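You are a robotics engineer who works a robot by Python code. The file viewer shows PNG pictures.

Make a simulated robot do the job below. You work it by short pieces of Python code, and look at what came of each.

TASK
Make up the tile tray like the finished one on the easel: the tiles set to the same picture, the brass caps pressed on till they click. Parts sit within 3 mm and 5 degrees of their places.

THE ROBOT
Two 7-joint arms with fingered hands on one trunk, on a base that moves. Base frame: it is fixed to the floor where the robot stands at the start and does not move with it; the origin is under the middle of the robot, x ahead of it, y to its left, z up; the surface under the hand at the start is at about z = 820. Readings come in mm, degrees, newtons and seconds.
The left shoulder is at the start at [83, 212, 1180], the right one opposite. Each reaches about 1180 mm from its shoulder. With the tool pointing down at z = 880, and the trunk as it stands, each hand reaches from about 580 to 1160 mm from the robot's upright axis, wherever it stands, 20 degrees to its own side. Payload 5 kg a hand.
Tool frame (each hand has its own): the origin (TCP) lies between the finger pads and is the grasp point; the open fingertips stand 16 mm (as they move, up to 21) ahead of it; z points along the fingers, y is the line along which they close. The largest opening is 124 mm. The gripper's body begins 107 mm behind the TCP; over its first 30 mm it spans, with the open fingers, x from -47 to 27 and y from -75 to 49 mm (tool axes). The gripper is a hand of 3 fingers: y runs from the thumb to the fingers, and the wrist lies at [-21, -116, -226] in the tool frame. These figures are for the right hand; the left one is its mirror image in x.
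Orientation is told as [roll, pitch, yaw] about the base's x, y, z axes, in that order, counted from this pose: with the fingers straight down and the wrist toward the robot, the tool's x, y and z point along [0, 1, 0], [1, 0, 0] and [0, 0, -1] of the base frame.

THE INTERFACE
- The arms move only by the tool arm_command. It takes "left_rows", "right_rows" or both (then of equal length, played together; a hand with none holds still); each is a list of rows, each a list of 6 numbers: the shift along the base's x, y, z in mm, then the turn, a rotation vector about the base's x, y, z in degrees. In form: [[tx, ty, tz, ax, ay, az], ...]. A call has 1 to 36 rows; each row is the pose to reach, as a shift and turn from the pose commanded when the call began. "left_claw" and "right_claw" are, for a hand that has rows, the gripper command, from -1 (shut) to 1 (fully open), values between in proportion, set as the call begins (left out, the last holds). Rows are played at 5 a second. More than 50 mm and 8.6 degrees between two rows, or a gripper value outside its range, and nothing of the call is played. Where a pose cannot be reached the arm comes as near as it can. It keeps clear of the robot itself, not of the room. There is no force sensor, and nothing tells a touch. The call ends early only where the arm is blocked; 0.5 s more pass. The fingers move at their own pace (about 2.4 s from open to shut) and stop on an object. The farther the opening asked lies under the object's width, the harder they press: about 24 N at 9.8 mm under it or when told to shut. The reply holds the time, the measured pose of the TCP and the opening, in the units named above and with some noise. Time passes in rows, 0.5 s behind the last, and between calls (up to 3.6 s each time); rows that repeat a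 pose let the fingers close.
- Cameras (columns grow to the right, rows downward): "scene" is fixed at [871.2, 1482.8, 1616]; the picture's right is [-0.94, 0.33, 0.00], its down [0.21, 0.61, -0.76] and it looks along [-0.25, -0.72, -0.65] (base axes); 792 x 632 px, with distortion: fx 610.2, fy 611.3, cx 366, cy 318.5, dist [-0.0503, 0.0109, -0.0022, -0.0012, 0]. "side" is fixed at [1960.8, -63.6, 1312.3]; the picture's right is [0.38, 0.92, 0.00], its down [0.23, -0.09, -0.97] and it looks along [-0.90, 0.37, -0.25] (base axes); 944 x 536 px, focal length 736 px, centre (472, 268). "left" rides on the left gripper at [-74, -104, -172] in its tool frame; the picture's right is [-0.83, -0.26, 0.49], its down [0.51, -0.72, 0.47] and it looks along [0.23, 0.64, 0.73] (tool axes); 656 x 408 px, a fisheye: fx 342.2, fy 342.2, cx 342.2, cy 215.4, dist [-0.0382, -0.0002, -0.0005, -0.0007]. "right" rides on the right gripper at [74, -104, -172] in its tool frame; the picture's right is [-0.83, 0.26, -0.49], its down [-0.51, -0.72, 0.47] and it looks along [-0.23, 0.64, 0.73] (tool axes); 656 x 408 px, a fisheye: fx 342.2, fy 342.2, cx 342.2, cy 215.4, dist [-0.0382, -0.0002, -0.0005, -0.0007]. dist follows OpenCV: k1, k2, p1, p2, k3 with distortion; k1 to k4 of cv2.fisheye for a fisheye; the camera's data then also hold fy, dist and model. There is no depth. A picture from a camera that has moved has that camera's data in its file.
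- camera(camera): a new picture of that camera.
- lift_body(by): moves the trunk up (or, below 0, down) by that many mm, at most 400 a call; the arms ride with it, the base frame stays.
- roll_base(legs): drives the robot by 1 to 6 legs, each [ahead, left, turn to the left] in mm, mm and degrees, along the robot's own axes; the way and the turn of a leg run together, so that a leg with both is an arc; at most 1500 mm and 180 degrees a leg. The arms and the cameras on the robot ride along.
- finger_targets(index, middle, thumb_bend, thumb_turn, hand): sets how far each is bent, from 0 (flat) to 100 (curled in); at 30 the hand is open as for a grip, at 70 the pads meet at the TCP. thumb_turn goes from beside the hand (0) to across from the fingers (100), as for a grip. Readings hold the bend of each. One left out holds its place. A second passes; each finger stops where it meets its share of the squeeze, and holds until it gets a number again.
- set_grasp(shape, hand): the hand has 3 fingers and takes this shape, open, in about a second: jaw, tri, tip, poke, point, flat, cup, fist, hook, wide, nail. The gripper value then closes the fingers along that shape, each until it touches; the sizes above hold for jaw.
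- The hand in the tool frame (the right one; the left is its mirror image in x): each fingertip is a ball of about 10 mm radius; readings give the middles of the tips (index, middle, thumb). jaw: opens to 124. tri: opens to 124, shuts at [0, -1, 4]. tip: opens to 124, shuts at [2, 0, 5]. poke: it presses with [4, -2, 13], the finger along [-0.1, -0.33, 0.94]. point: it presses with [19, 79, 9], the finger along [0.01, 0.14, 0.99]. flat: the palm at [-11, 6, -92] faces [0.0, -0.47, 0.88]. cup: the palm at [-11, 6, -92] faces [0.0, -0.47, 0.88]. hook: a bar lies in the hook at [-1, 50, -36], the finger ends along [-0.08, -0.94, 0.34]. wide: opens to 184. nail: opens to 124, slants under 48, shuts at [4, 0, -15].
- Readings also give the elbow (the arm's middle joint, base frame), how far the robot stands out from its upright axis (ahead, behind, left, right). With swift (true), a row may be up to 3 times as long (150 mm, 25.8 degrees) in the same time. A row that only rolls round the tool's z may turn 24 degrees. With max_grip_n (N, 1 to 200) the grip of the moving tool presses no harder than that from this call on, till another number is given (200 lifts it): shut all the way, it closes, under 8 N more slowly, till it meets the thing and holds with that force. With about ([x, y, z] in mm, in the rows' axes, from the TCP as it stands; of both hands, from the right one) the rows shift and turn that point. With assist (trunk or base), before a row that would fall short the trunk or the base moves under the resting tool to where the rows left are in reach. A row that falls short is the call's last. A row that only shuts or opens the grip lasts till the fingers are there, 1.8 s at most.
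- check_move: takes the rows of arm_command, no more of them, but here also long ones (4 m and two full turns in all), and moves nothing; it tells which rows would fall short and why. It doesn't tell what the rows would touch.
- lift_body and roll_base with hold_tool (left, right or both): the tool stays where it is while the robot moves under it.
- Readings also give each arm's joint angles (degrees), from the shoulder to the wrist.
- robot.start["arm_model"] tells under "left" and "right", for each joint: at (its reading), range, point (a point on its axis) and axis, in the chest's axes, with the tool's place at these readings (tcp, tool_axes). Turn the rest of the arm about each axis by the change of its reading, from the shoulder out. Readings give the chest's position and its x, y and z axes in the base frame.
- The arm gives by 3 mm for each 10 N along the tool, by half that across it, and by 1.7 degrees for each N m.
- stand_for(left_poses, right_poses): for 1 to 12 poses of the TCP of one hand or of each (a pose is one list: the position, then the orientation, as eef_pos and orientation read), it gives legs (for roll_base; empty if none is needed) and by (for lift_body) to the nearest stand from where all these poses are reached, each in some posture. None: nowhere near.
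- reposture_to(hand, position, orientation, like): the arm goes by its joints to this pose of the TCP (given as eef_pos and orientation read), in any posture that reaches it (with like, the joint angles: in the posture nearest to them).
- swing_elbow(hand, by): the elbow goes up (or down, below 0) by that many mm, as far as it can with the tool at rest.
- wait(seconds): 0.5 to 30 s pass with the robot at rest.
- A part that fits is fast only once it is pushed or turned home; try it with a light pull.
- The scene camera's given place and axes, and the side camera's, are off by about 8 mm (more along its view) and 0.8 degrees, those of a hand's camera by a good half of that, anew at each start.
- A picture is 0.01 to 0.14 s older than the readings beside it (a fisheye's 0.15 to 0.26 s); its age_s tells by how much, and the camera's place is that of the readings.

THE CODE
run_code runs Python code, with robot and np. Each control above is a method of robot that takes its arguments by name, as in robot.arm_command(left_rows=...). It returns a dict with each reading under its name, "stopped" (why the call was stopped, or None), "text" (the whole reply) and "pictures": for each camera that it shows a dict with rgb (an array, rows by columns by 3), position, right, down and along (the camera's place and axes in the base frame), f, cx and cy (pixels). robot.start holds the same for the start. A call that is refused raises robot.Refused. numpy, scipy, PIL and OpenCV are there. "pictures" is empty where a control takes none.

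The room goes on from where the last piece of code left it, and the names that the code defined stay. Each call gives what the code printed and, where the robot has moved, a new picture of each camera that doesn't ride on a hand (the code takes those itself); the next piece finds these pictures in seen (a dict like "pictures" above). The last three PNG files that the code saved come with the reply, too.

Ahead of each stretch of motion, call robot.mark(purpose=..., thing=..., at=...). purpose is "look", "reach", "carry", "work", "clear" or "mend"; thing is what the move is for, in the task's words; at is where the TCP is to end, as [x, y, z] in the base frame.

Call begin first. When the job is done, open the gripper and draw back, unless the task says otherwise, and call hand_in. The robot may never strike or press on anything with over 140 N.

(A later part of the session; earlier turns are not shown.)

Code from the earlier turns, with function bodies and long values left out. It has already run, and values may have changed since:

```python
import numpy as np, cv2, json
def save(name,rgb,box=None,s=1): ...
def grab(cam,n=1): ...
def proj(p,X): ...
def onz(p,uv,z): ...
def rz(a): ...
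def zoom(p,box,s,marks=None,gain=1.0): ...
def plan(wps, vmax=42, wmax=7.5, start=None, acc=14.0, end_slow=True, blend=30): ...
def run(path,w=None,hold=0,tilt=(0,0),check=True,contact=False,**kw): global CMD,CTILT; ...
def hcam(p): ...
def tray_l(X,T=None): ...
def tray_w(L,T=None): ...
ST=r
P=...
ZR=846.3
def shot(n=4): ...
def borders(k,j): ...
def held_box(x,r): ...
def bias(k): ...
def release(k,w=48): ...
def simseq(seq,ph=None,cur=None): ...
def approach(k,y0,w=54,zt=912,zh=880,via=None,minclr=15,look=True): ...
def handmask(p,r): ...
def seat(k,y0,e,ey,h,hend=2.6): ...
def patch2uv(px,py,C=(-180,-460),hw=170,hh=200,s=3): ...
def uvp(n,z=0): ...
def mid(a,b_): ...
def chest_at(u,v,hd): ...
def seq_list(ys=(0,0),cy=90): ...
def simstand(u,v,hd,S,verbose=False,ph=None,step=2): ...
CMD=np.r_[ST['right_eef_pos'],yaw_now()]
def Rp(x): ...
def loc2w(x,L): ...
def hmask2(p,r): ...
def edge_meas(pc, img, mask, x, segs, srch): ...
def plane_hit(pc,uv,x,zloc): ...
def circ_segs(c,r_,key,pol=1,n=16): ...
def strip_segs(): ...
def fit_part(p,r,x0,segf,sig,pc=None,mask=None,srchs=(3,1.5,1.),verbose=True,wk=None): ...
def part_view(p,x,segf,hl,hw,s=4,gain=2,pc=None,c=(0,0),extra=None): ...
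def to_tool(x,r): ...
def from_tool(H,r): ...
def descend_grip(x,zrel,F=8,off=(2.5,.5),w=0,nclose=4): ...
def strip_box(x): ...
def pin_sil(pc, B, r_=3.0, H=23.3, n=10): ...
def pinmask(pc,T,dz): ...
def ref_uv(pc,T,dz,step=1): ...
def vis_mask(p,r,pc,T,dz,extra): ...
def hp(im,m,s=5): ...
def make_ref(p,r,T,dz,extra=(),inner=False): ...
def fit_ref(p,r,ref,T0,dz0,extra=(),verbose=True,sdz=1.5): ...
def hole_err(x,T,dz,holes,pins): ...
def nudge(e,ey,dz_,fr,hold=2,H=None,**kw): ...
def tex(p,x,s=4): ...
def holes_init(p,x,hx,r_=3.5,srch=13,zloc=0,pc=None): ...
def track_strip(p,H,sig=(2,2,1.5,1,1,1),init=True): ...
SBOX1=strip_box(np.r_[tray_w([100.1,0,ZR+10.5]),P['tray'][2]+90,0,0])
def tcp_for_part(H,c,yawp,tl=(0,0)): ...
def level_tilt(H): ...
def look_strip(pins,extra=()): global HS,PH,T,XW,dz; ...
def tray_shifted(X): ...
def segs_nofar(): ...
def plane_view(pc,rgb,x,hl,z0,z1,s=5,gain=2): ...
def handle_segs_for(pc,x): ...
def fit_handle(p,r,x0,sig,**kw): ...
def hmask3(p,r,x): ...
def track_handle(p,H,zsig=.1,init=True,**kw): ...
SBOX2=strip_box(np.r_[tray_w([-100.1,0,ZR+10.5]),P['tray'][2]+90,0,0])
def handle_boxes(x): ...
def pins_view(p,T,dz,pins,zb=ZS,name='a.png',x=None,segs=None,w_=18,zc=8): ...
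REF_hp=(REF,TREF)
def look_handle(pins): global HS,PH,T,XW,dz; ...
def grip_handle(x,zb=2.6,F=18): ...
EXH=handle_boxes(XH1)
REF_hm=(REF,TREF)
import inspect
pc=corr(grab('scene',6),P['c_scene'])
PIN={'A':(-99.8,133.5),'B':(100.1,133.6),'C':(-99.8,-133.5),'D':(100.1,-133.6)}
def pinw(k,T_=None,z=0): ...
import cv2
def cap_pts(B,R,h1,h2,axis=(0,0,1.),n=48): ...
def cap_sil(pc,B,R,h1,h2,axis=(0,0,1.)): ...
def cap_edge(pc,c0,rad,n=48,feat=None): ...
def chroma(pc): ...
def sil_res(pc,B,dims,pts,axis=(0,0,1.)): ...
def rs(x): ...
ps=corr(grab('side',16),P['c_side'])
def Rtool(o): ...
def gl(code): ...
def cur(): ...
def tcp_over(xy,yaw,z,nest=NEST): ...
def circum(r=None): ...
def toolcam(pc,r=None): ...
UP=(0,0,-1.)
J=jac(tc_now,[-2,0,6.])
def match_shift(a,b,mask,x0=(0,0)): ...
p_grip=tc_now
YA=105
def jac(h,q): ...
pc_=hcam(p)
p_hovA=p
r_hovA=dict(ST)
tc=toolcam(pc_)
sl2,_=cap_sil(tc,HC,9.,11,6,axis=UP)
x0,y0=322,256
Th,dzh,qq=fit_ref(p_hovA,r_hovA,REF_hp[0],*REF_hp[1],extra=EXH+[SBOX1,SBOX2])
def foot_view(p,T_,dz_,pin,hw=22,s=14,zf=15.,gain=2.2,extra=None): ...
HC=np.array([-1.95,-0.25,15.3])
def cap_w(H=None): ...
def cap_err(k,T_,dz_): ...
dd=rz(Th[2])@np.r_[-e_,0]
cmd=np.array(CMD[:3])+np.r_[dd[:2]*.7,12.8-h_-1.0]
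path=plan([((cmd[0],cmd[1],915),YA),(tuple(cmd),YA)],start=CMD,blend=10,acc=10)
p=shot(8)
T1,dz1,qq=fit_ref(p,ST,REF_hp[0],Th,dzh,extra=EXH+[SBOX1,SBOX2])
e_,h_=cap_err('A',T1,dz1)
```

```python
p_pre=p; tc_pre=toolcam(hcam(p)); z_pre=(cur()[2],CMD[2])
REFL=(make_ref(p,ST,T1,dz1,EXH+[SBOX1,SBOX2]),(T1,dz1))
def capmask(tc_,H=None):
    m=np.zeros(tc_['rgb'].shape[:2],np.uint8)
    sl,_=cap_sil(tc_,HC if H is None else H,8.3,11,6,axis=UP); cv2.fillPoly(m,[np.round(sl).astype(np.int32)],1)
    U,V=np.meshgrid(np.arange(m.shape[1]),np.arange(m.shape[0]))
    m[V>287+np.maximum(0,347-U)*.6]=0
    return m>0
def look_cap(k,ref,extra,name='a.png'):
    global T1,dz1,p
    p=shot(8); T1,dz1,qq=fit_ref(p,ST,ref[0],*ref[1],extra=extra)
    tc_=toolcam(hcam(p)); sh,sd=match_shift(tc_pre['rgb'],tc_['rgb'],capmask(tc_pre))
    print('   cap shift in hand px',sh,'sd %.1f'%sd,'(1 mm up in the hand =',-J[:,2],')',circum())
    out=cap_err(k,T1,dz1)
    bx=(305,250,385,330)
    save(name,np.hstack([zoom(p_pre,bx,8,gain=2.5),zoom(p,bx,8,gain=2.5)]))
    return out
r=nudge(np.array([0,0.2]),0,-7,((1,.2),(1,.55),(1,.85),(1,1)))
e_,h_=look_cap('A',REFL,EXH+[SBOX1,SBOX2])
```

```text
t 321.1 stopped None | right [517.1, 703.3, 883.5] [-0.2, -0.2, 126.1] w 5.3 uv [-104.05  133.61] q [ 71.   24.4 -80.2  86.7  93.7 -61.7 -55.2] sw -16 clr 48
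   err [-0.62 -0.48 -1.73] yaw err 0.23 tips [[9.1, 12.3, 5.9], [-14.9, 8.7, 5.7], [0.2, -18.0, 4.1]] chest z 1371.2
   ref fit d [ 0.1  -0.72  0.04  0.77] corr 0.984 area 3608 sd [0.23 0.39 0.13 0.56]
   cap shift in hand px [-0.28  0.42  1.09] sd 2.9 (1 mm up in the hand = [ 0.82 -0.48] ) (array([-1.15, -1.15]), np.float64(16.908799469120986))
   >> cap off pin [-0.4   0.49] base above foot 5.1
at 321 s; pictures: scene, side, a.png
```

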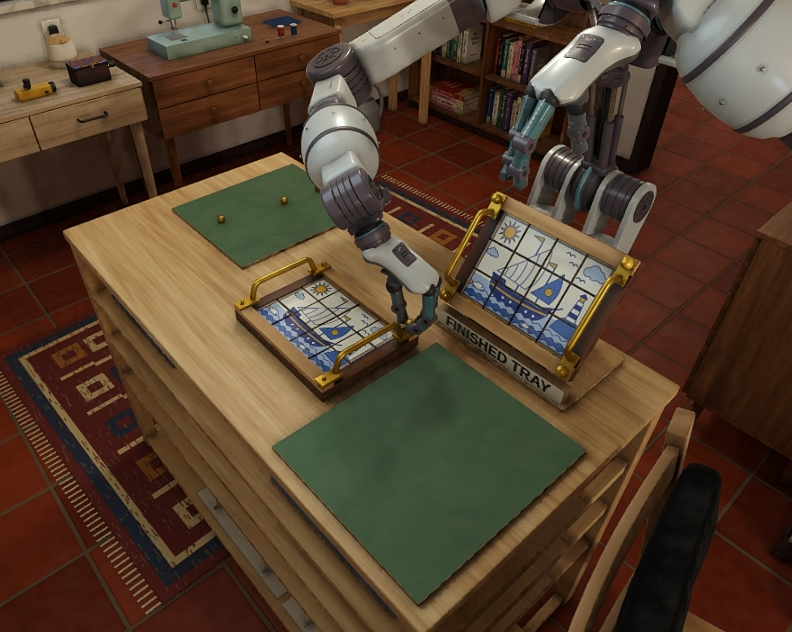

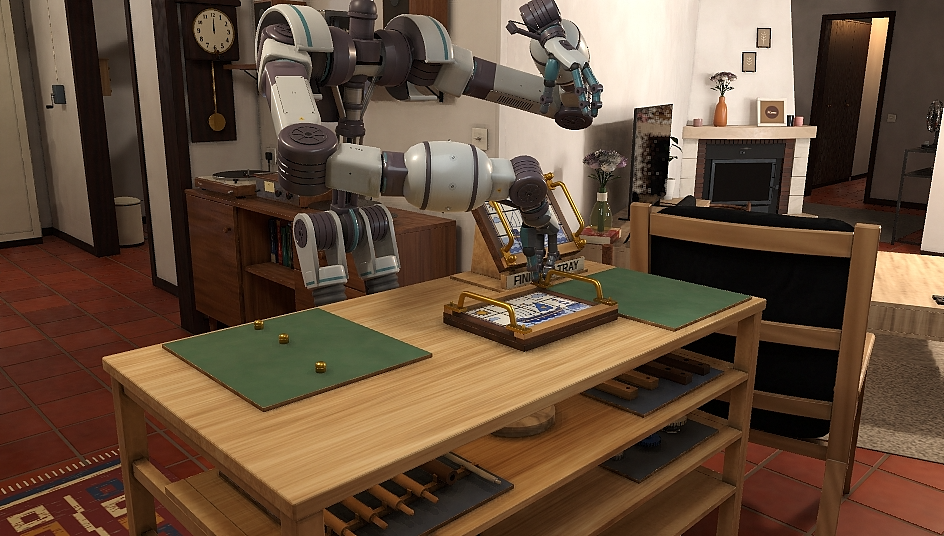

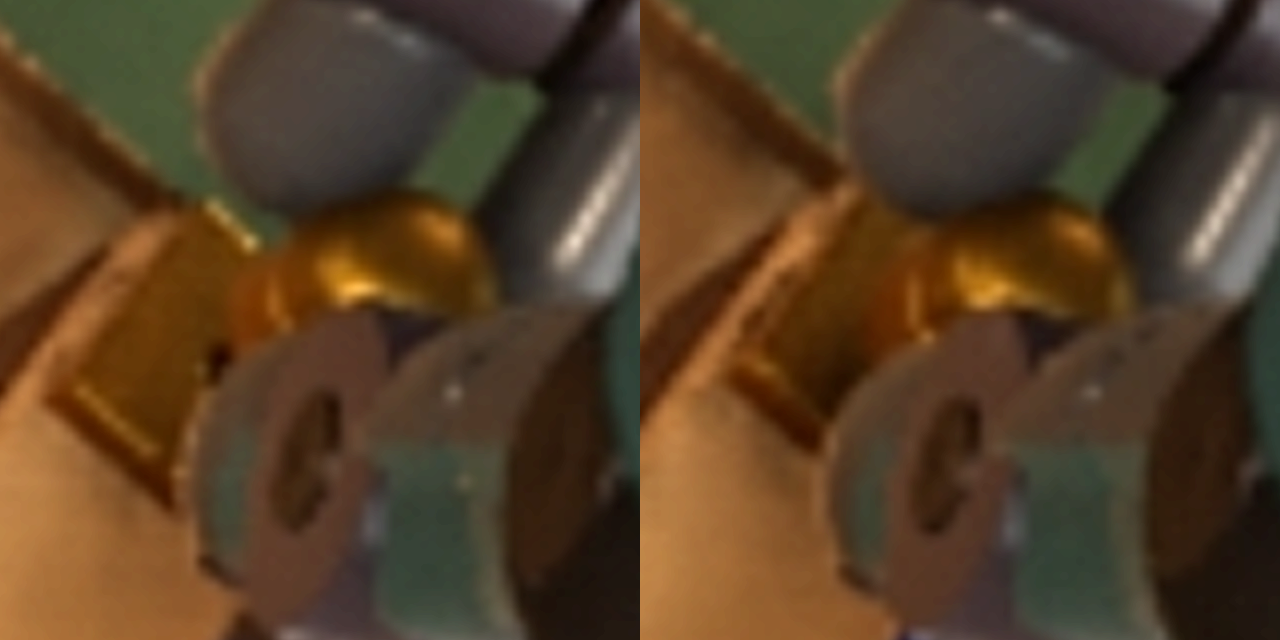

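```python
robot.mark(purpose='work',thing='brass cap 1',at=[float(CMD[0]),float(CMD[1]),878.5])
C0=CMD.copy()
r=nudge(np.array([0,0.]),0,-11.5,((0,.15),(0,.35),(0,.55),(0,.72),(0,.88),(0,1)),hold=1,max_grip_n=18)
e_,h_=look_cap('A',REFL,EXH+[SBOX1,SBOX2])
```

```text
t 322.6 stopped None | right [515.3, 702.9, 878.2] [-0.3, -0.3, 126.1] w 5.0 uv [-105.87  133.88] q [ 70.4  24.2 -80.   86.1  93.8 -61.5 -56. ] sw -16 clr 44
   err [-2.42 -0.88  4.47] yaw err 0.23 tips [[7.6, 11.3, 6.1], [-15.3, 9.2, 4.2], [-0.3, -15.8, 2.6]] chest z 1370.7
   ref fit d [-1.37 -0.89  0.02  0.21] corr 0.985 area 3512 sd [0.23 0.4  0.13 0.56]
   cap shift in hand px [ 1.23 -0.76  1.09] sd 5.4 (1 mm up in the hand = [ 0.82 -0.48] ) (array([-2.88, -0.35]), np.float64(15.666665742903575))
   >> cap off pin [-0.82  0.38] base above foot 0.4
at 323 s; pictures: scene, side, a.png
```

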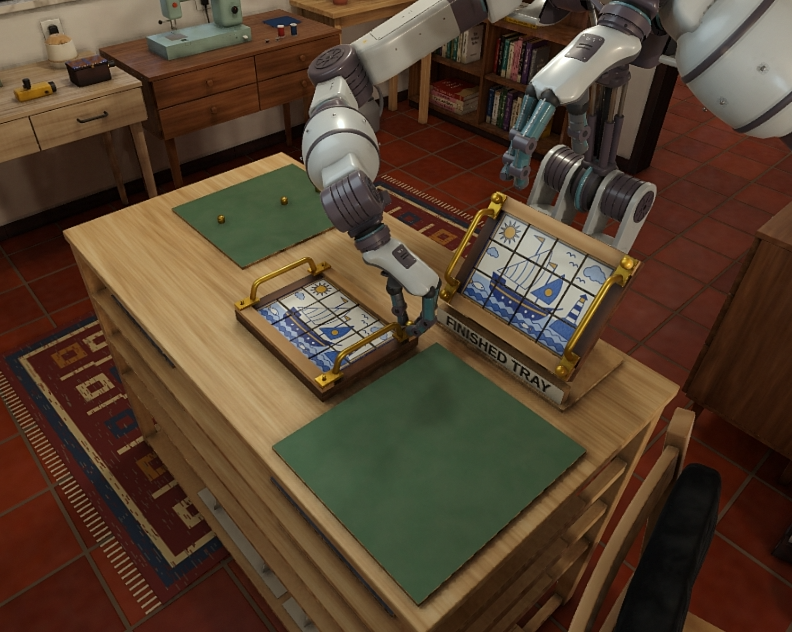

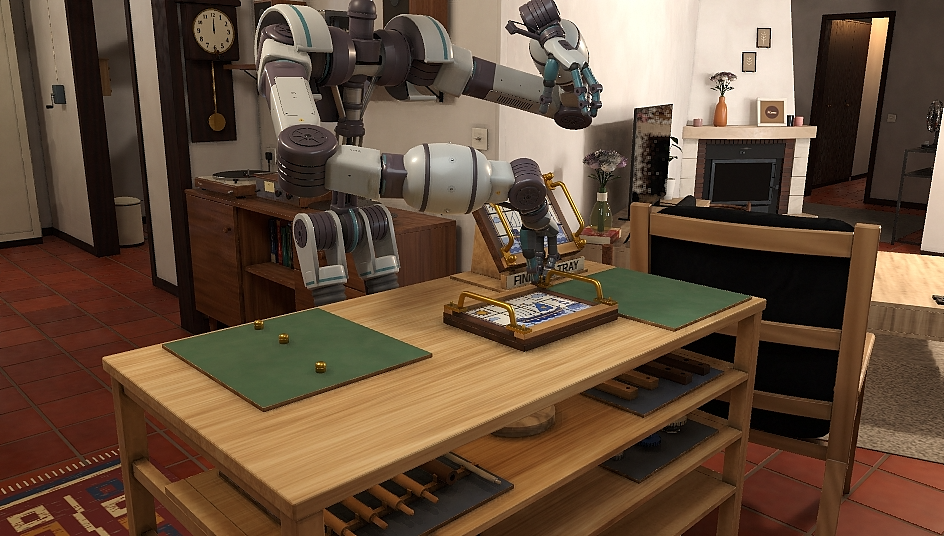

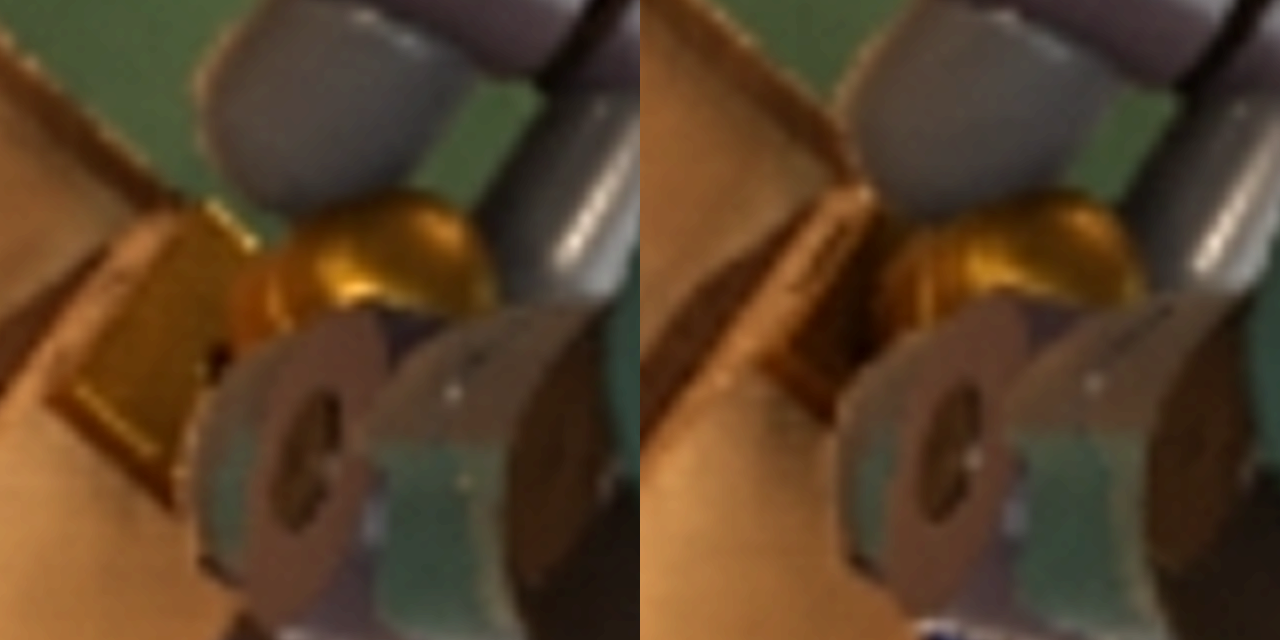

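```python
p_21=p; T21=(T1.copy(),dz1); r_21=dict(ST)
r=nudge(np.array([-0.8,0.]),0,-5,((.3,.3),(.7,.7),(1,1)),hold=1,max_grip_n=24)
e_,h_=look_cap('A',REFL,EXH+[SBOX1,SBOX2])
bx=(305,250,385,330)
save('a.png',np.hstack([zoom(p_21,bx,8,gain=2.5),zoom(p,bx,8,gain=2.5)]))
```

```text
t 323.5 stopped None | right [517.4, 703.1, 876.9] [-0.4, -0.6, 126.0] w 4.9 uv [-103.84  133.32] q [ 70.3  24.1 -79.8  85.7  93.9 -61.5 -56.3] sw -16 clr 46
   err [-1.07 -0.96  8.17] yaw err 0.13 tips [[10.6, 8.6, 4.9], [-16.4, 8.5, 3.9], [-0.3, -15.8, 2.6]] chest z 1371.6
   ref fit d [-0.27 -1.1   0.03 -0.16] corr 0.984 area 3523 sd [0.22 0.39 0.13 0.54]
   cap shift in hand px [ 1.22 -1.6   1.1 ] sd 7.2 (1 mm up in the hand = [ 0.82 -0.48] ) (array([-2.87, -0.02]), np.float64(15.989537898768102))
   >> cap off pin [0.29 0.51] base above foot -0.6
at 324 s; pictures: scene, side, a.png
```

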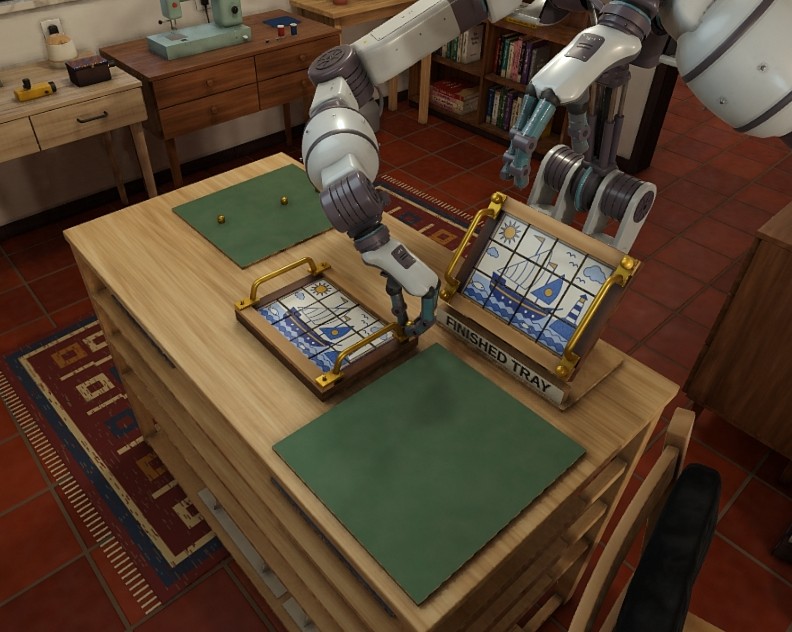

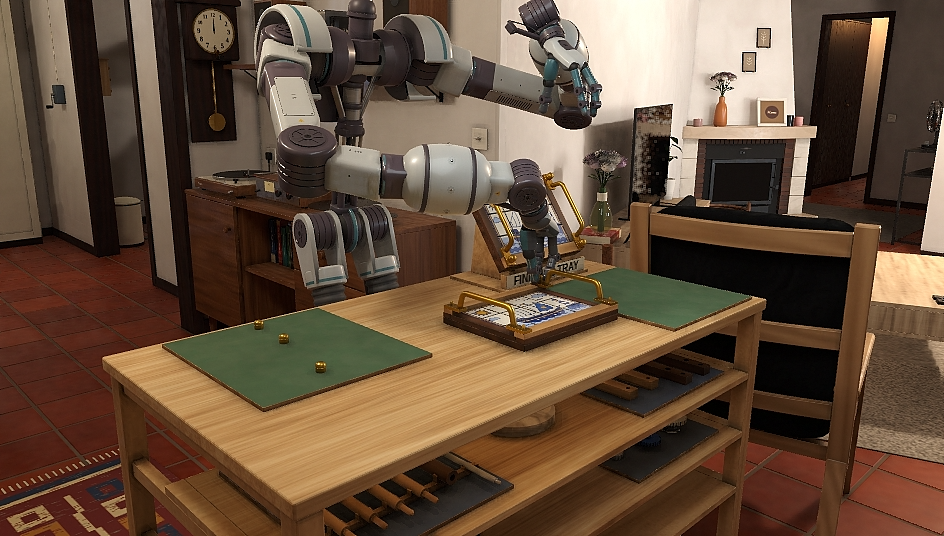

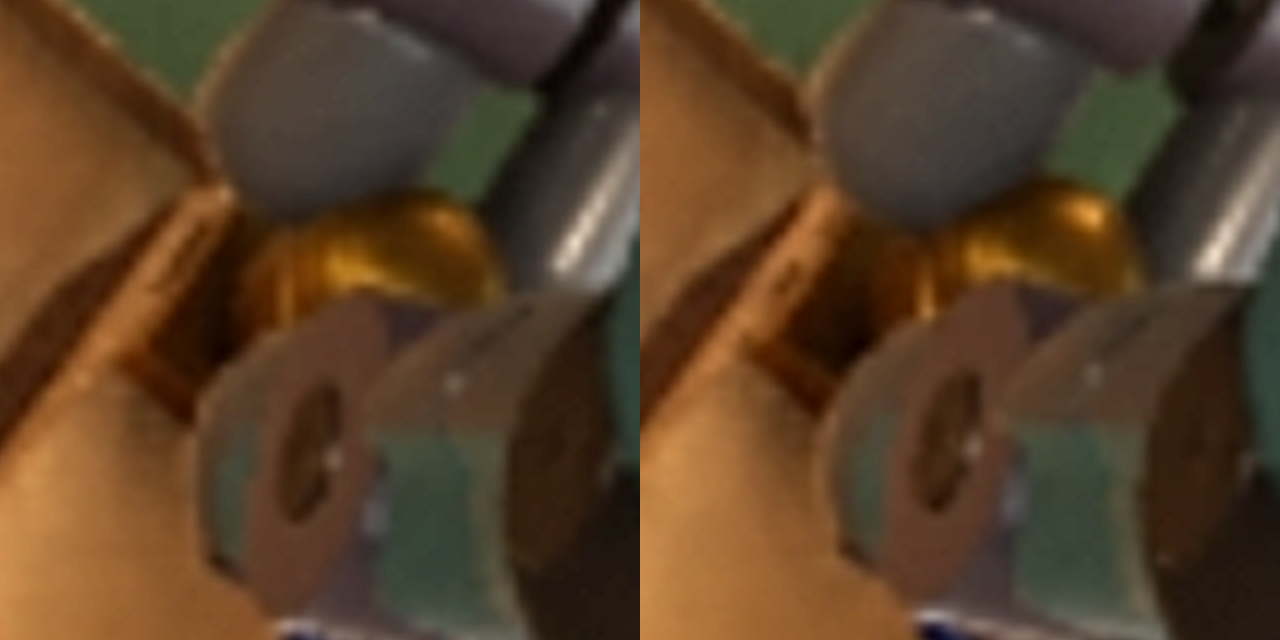

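```python
p_33=p; T33=(T1.copy(),dz1); r_33=dict(ST)
r=nudge(np.array([0.5,0.]),0,15.5,((.3,.25),(.7,.55),(1,.72),(1,.82),(1,.91),(1,1)),hold=1,max_grip_n=2.5)
e_,h_=look_cap('A',REFL,EXH+[SBOX1,SBOX2])
def reg_view(p,T_,dz_,k,zf=15.,**kw):
    pc=hcam(p); sl,_=cap_sil(pc,tray_w([*PIN[k],ZR+dz_+15],T_),8.5,11,6)
    return foot_view(p,T_,dz_,PIN[k],zf=zf,extra=sl[::2],**kw)
save('b.png',np.hstack([reg_view(a_,*b_,'A',hw=25,s=9,gain=3) for a_,b_ in ((p_21,T21),(p_33,T33),(p,(T1,dz1)))]))
```

```text
t 325.1 stopped None | right [515.1, 701.3, 882.1] [-0.3, 0.1, 126.2] w 6.5 uv [-106.63  132.45] q [ 71.1  24.4 -80.6  86.5  93.9 -61.4 -55.4] sw -15 clr 47
   err [-2.9  -2.58 -2.13] yaw err 0.33 tips [[8.5, 12.3, 6.1], [-15.8, 10.0, 4.7], [0.5, -17.4, 2.8]] chest z 1372.5
   ref fit d [-1.82 -1.65  0.18  2.15] corr 0.986 area 3451 sd [0.25 0.42 0.13 0.59]
   cap shift in hand px [0.17 0.04 1.  ] sd 4.8 (1 mm up in the hand = [ 0.82 -0.48] ) (array([-2.53, -0.66]), np.float64(17.01670257205105))
   >> cap off pin [-0.5  -0.33] base above foot 2.3
Traceback (most recent call last):
  File "code178", line 7, in <module>
    save('b.png',np.hstack([reg_view(a_,*b_,'A',hw=25,s=9,gain=3) for a_,b_ in ((p_21,T21),(p_33,T33),(p,(T1,dz1)))]))
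                            ~~~~~~~~^^^^^^^^^^^^^^^^^^^^^^^^^^^^^
  File "code178", line 6, in reg_view
    return foot_view(p,T_,dz_,PIN[k],zf=zf,extra=sl[::2],**kw)
  File "code173", line 18, in foot_view
    for l_ in L: mk(l_[0],l_[1],(0,255,255))
                          ~~^^^
IndexError: index 1 is out of bounds for axis 0 with size 1
at 325 s; pictures: scene, side, a.png
```

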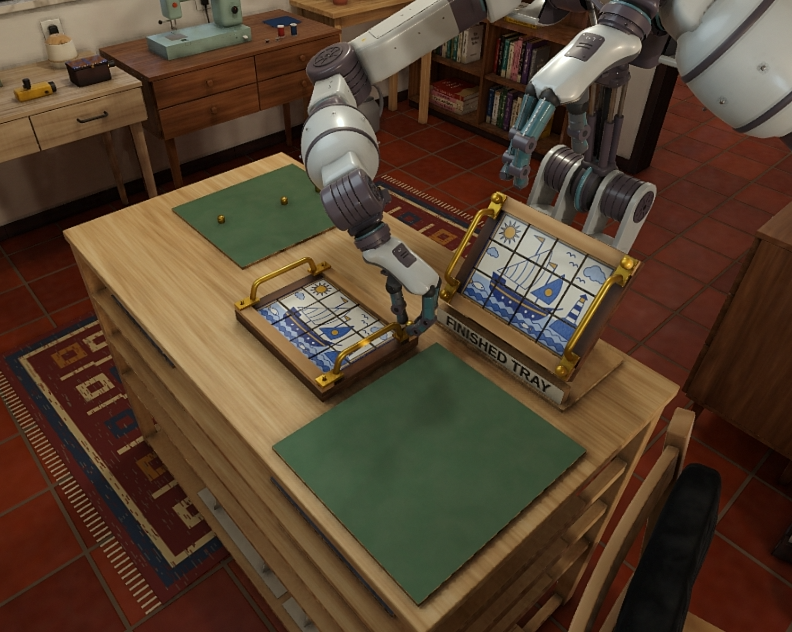

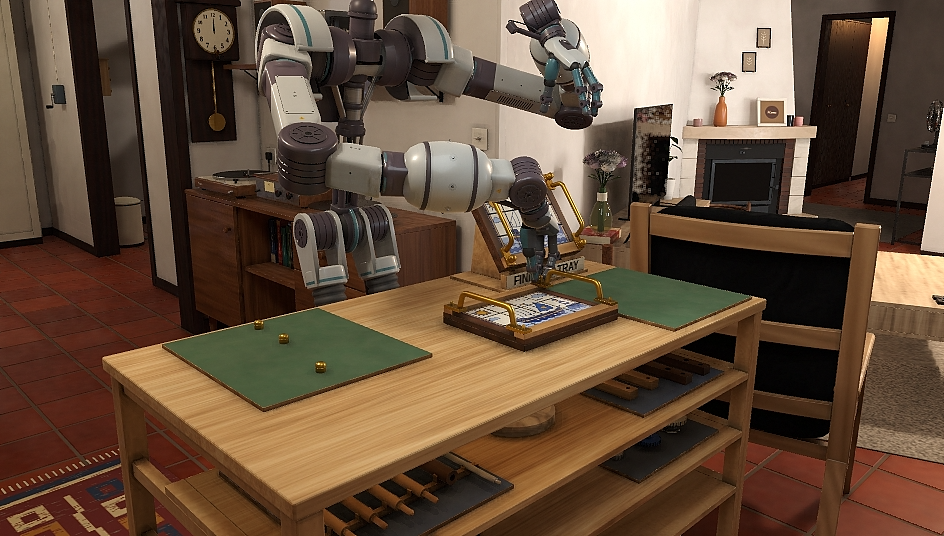

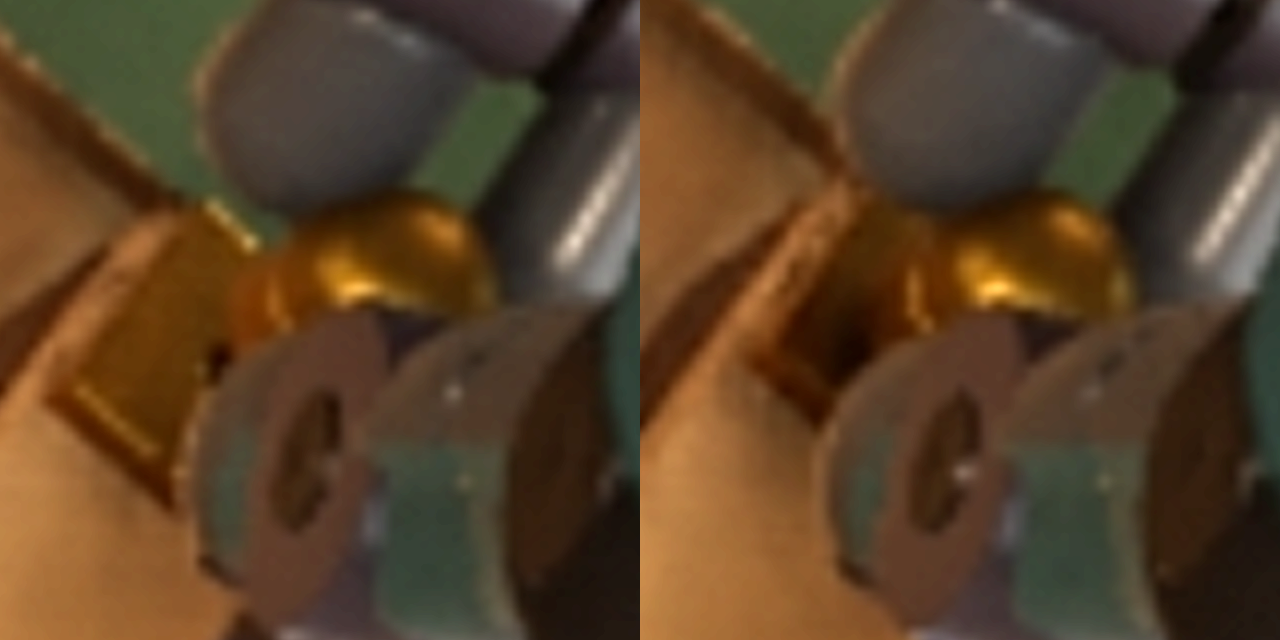

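```python
src=inspect.getsource(foot_view).replace("np.array([onz(pc,uv_,ZR+dz_+zf) for uv_ in np.reshape(extra,(-1,2))])","np.array([np.ravel(onz(pc,uv_,ZR+dz_+zf)) for uv_ in np.reshape(extra,(-1,2))])")
exec(src)
p_pull=p; Tpull=(T1.copy(),dz1); r_pull=dict(ST)
side_pull=grab('side',12); scene_pull=grab('scene',12); left_pull=grab('left',8)
V=[(p_21,T21),(p_33,T33),(p_pull,Tpull)]
save('b.png',np.vstack([np.hstack([reg_view(a_,*b_,'A',hw=20,s=11,gain=3) for a_,b_ in V]),np.hstack([foot_view(a_,*b_,PIN['A'],hw=20,s=11,gain=3,zf=27) for a_,b_ in V])]))
```

```text
at 325 s; pictures: b.png
```

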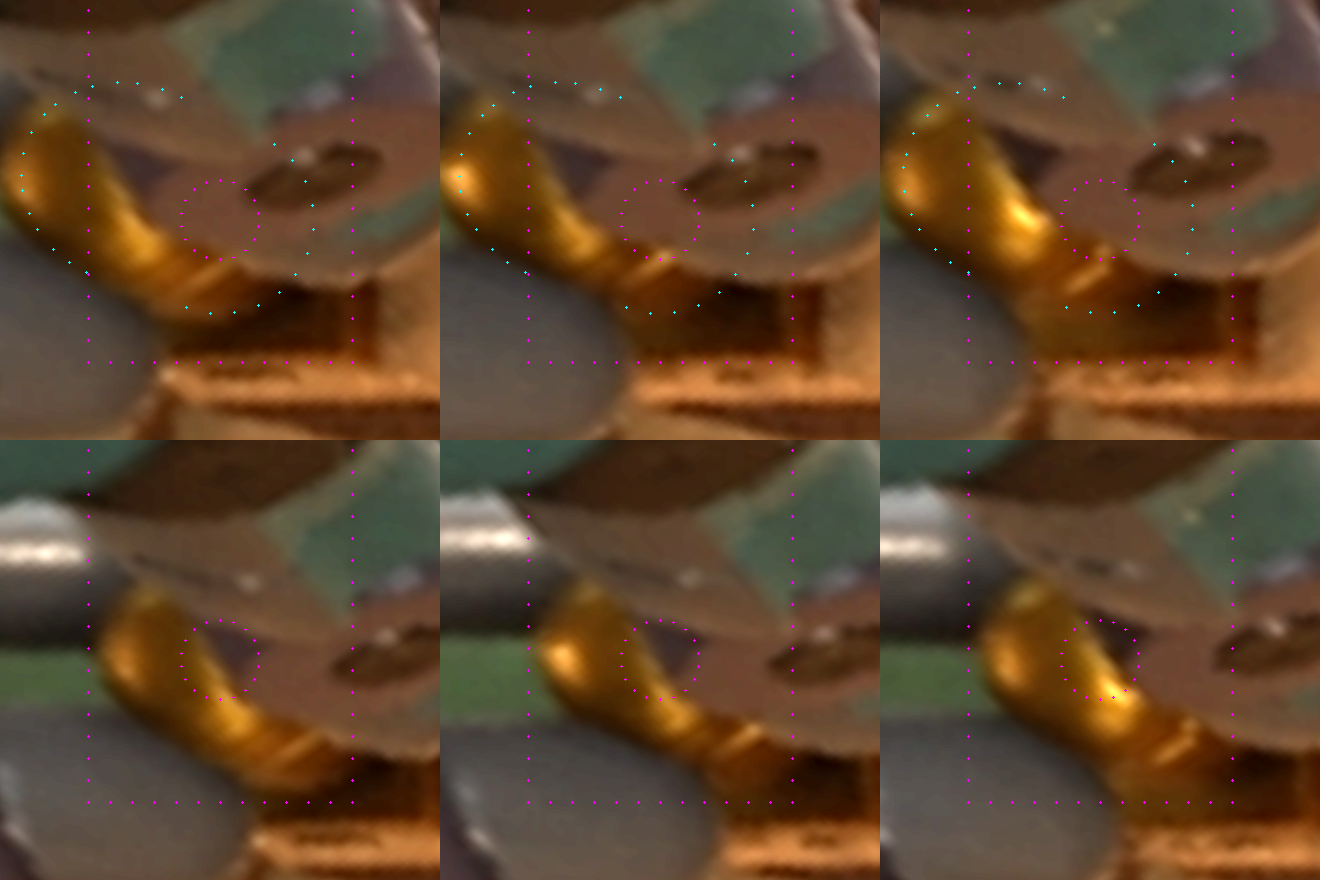

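```python
def patch_shift(a,b,c,hw):
    m=np.zeros(a.shape[:2],bool); c=np.round(c).astype(int); m[c[1]-hw:c[1]+hw+1,c[0]-hw:c[0]+hw+1]=True
    A=cv2.GaussianBlur(a.astype(np.float32),(0,0),.8); B=cv2.GaussianBlur(b.astype(np.float32),(0,0),.8)
    return match_shift(A,B,m,(0.01,0.01))
for nm,a_,b_,cc_ in (('scene',pc,scene_pull,pc),('side',ps,side_pull,ps)):
    for lab,L in (('B',(100,133.6,ZR+15)),('C',(-100,-133.6,ZR+15)),('D',(100,-133.6,ZR+15)),('mid+v',(0,133.6,ZR+45)),('A-side',(-70,146,ZR-8)),('tile',(-30,60,ZR)),('easel',(-200,250,870))):
        X=tray_w(np.array(L,float)); uv=np.ravel(proj(cc_,X)); up=np.ravel(proj(cc_,X+[0,0,1.]))-uv
        sh,sd=patch_shift(a_['rgb'],b_['rgb'],uv,7)
        print(nm,lab,np.round(uv),'shift',sh[:2],'sd %.1f'%sd,'-> up mm %.2f'%(sh[:2]@up/(up@up)))
```

```text
scene B [324. 379.] shift [0.19 0.35] sd 40.6 -> up mm -0.91
scene C [323. 265.] shift [ 0.62 -0.74] sd 29.2 -> up mm 1.84
scene D [242. 304.] shift [0.5 0.2] sd 12.3 -> up mm -0.71
scene mid+v [368. 341.] shift [-0.   -0.03] sd 43.0 -> up mm 0.08
scene A-side [401. 349.] shift [-1.    0.32] sd 3.2 -> up mm -0.94
scene tile [355. 331.] shift [0.   0.01] sd 10.7 -> up mm -0.03
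scene easel [492. 335.] shift [-0.33 -0.14] sd 3.8 -> up mm 0.19
side B [609. 301.] shift [ 0.26 -0.06] sd 6.2 -> up mm 0.16
side C [452. 305.] shift [0.   0.08] sd 8.3 -> up mm -0.17
side D [523. 328.] shift [-0.05 -0.03] sd 6.2 -> up mm 0.05
side mid+v [573. 278.] shift [ 0.88 -0.12] sd 17.5 -> up mm 0.35
side A-side [551. 293.] shift [-0.16  0.03] sd 5.1 -> up mm -0.10
side tile [540. 301.] shift [-0.09  0.05] sd 8.8 -> up mm -0.12
side easel [539. 263.] shift [ 1.52 -0.17] sd 45.8 -> up mm 0.55
at 325 s; pictures: none, as the robot has not moved
```

```python
r=nudge(np.array([0.,0.]),0,4.5,((1,.35),(1,.7),(1,1)),hold=2)
e_,h_=look_cap('A',REFL,EXH+[SBOX1,SBOX2])
V=[(p_33,T33),(p_pull,Tpull),(p,(T1,dz1))]
save('b.png',np.hstack([reg_view(a_,*b_,'A',hw=26,s=8,gain=3) for a_,b_ in V]))
```

```text
t 326.3 stopped None | right [516.9, 703.0, 888.3] [-0.3, 0.0, 126.2] w 3.4 uv [-104.34  133.4 ] q [ 71.4  24.5 -80.4  86.9  94.1 -61.6 -55. ] sw -16 clr 49
   err [-1.1  -0.88 -0.43] yaw err 0.33 tips [[9.8, 10.3, 4.7], [-16.1, 8.6, 5.8], [0.1, -15.1, 3.6]] chest z 1372.6
   ref fit d [-0.09 -0.31  0.17  1.45] corr 0.987 area 3682 sd [0.22 0.38 0.13 0.57]
   cap shift in hand px [0.18 0.82 1.08] sd 13.5 (1 mm up in the hand = [ 0.82 -0.48] ) (array([-2.56,  0.47]), np.float64(15.793855650792834))
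   >> cap off pin [-0.33  0.  ] base above foot 9.2
at 326 s; pictures: scene, side, a.png, b.png
```

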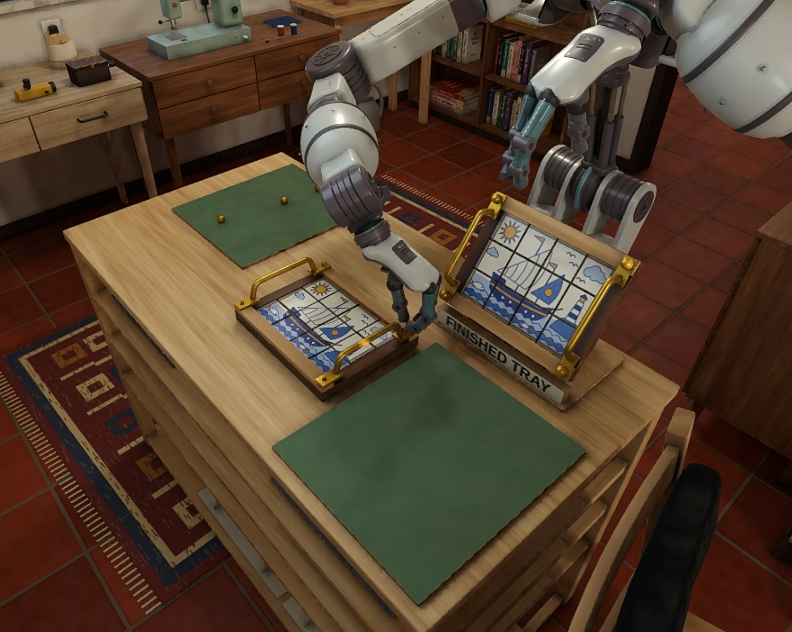

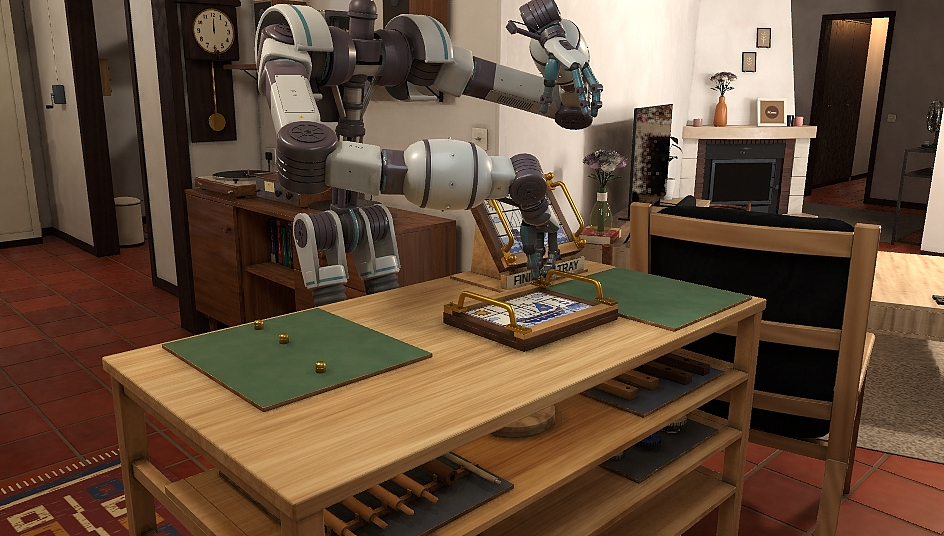

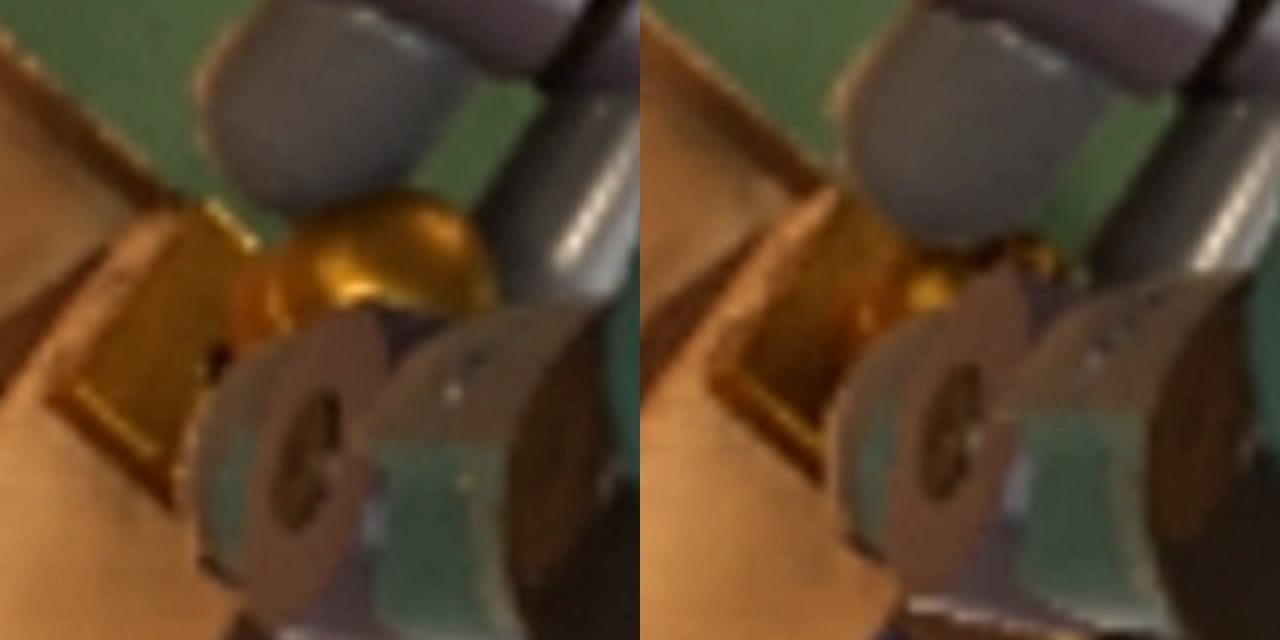

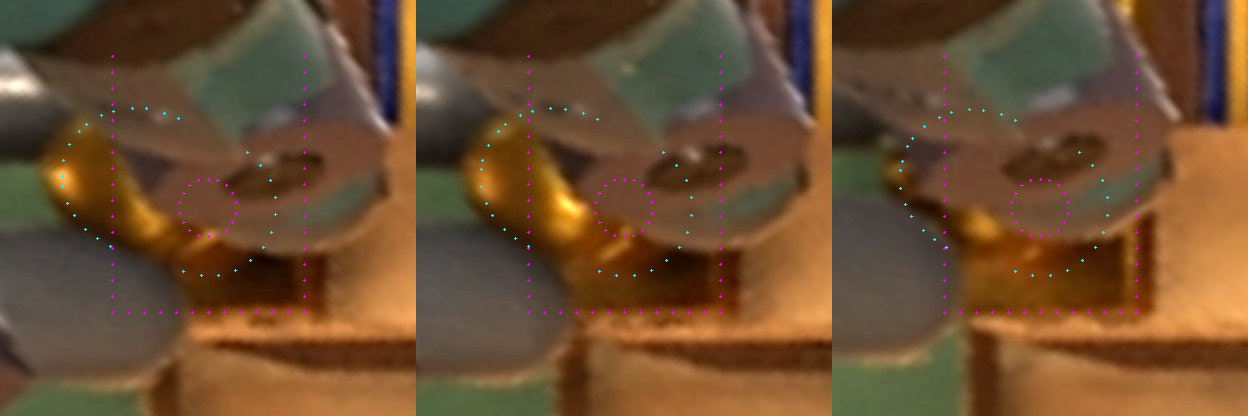

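```python
robot.mark(purpose='clear',thing='brass cap 1',at=[float(CMD[0]),float(CMD[1]),945.])
r=run(np.array([CMD+[0,0,a_] for a_ in (.5,1.5,3,4.5,5)]),w=32,contact=True,check=False,max_grip_n=8)
p=shot(12); T1,dz1,qq=fit_ref(p,ST,REFL[0],*REFL[1],extra=EXH+[SBOX1,SBOX2])
p_A=p; TA=(T1.copy(),dz1)
save('b.png',np.hstack([reg_view(p,T1,dz1,'A',hw=26,s=12,gain=2.5),foot_view(p,T1,dz1,PIN['A'],hw=26,s=12,gain=2.5)]))
save('a.png',zoom(p,(295,250,385,330),10,gain=2.5))
```

```text
Traceback (most recent call last):
  File "code182", line 2, in <module>
    r=run(np.array([CMD+[0,0,a_] for a_ in (.5,1.5,3,4.5,5)]),w=32,contact=True,check=False,max_grip_n=8)
                    ~~~^~~~~~~~~
ValueError: operands could not be broadcast together with shapes (4,) (3,)
at 326 s; pictures: none, as the robot has not moved
```

```python
r=run(np.array([CMD+[0,0,a_,0] for a_ in (.5,1.5,3,4.5,5)]),w=32,contact=True,check=False,max_grip_n=8)
p=shot(12); T1,dz1,qq=fit_ref(p,ST,REFL[0],*REFL[1],extra=EXH+[SBOX1,SBOX2])
p_A=p; TA=(T1.copy(),dz1)
save('b.png',np.hstack([reg_view(p,T1,dz1,'A',hw=26,s=12,gain=2.5),foot_view(p,T1,dz1,PIN['A'],hw=26,s=12,gain=2.5)]))
save('a.png',zoom(p,(295,250,385,330),10,gain=2.5))
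```

```text
t 327.8 stopped None | right [517.2, 703.5, 891.7] [-0.2, 0.0, 126.2] w 33.1 uv [-103.88  133.76] q [ 71.7  24.6 -80.2  87.1  94.2 -61.9 -54.8] sw -16 clr 51
   err [-0.8  -0.38 -2.03] yaw err 0.33 tips [[9.5, 26.5, 4.9], [-16.6, 25.0, 3.6], [1.1, -26.5, 3.0]] chest z 1372.6
   ref fit d [-0.83 -0.06  0.12  0.39] corr 0.976 area 3468 sd [0.25 0.4  0.14 0.59]
at 328 s; pictures: scene, side, b.png, a.png
```

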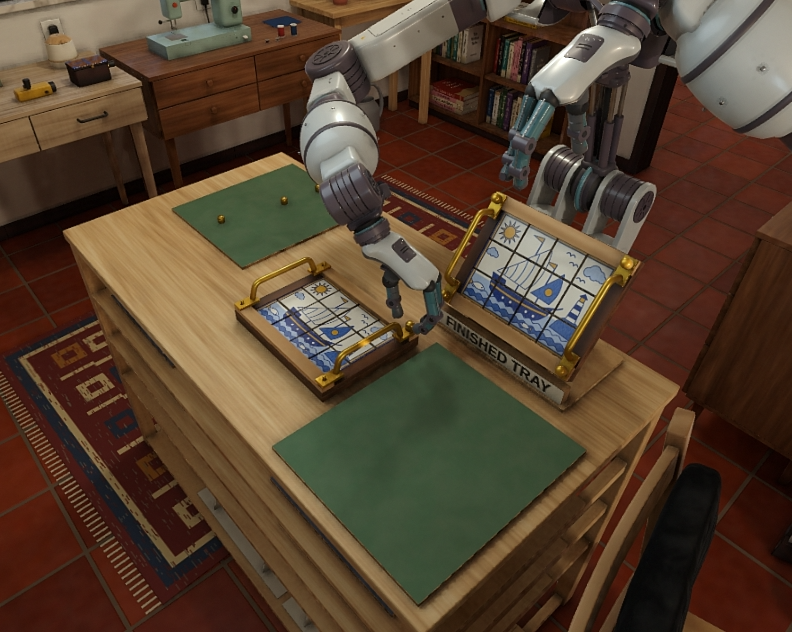

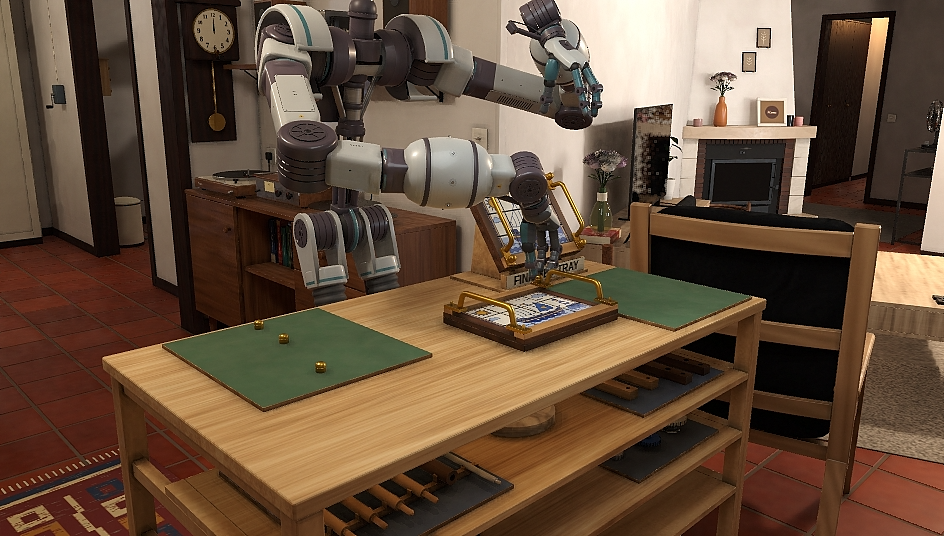

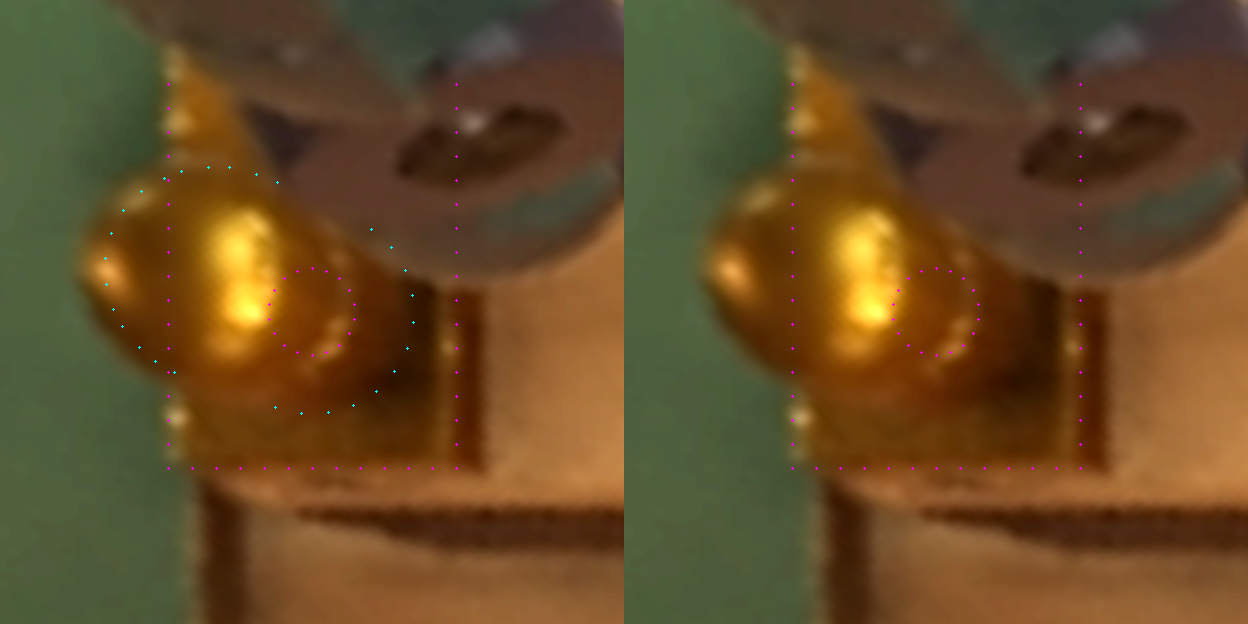

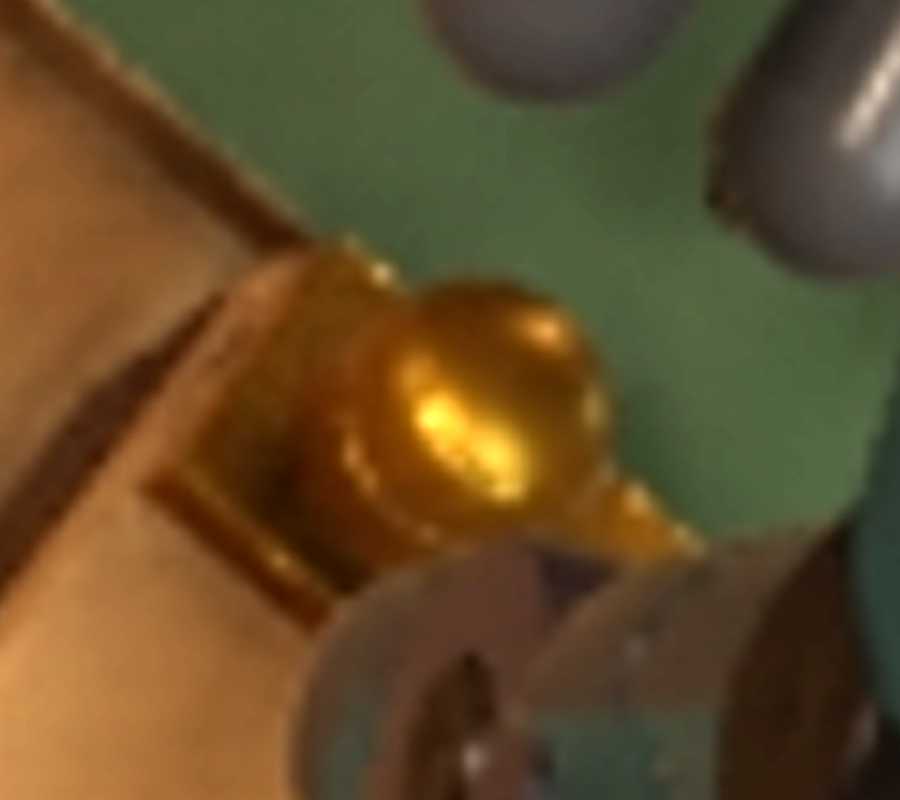

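```python
p_A=shot(24); r_A=dict(ST)
save('h.png',zoom(p_A,(0,0,656,408),2,gain=1.6))
save('a.png',zoom(p_hovA,(170,130,290,260),8,gain=2.5))
print([k_ for k_ in P.keys()])
```

```text
['tray', 'pitch', 'pin', 'inn', 'out', 'zt', 'zx', 'zr', 'zp', 'zm', 'zs', 'zh', 'zT', 'tw', 'c_scene', 'c_side', 'c_left', 'c_right', 'sAf', 'sAn', 'sBf', 'sBn', 'hAf', 'hAn', 'hBf', 'm1FR', 'm1FL', 'm1NL', 'm1NR', 'm2FR', 'm2FL', 'm2NL', 'm2NR', 'T02', 'T13', 'T20', 'T23', 'T22', 'T00', 'T03', 'T12', 'T11', 'T01', 'T10', 'T21', 'hBn', 'v_L0', 'v_R0', 'v_L2', 'v_R2', 'v_R3', 'v_R4', 'hub', 'v_R5', 'v_R7', 'v_H12']
at 328 s; pictures: h.png, a.png
```

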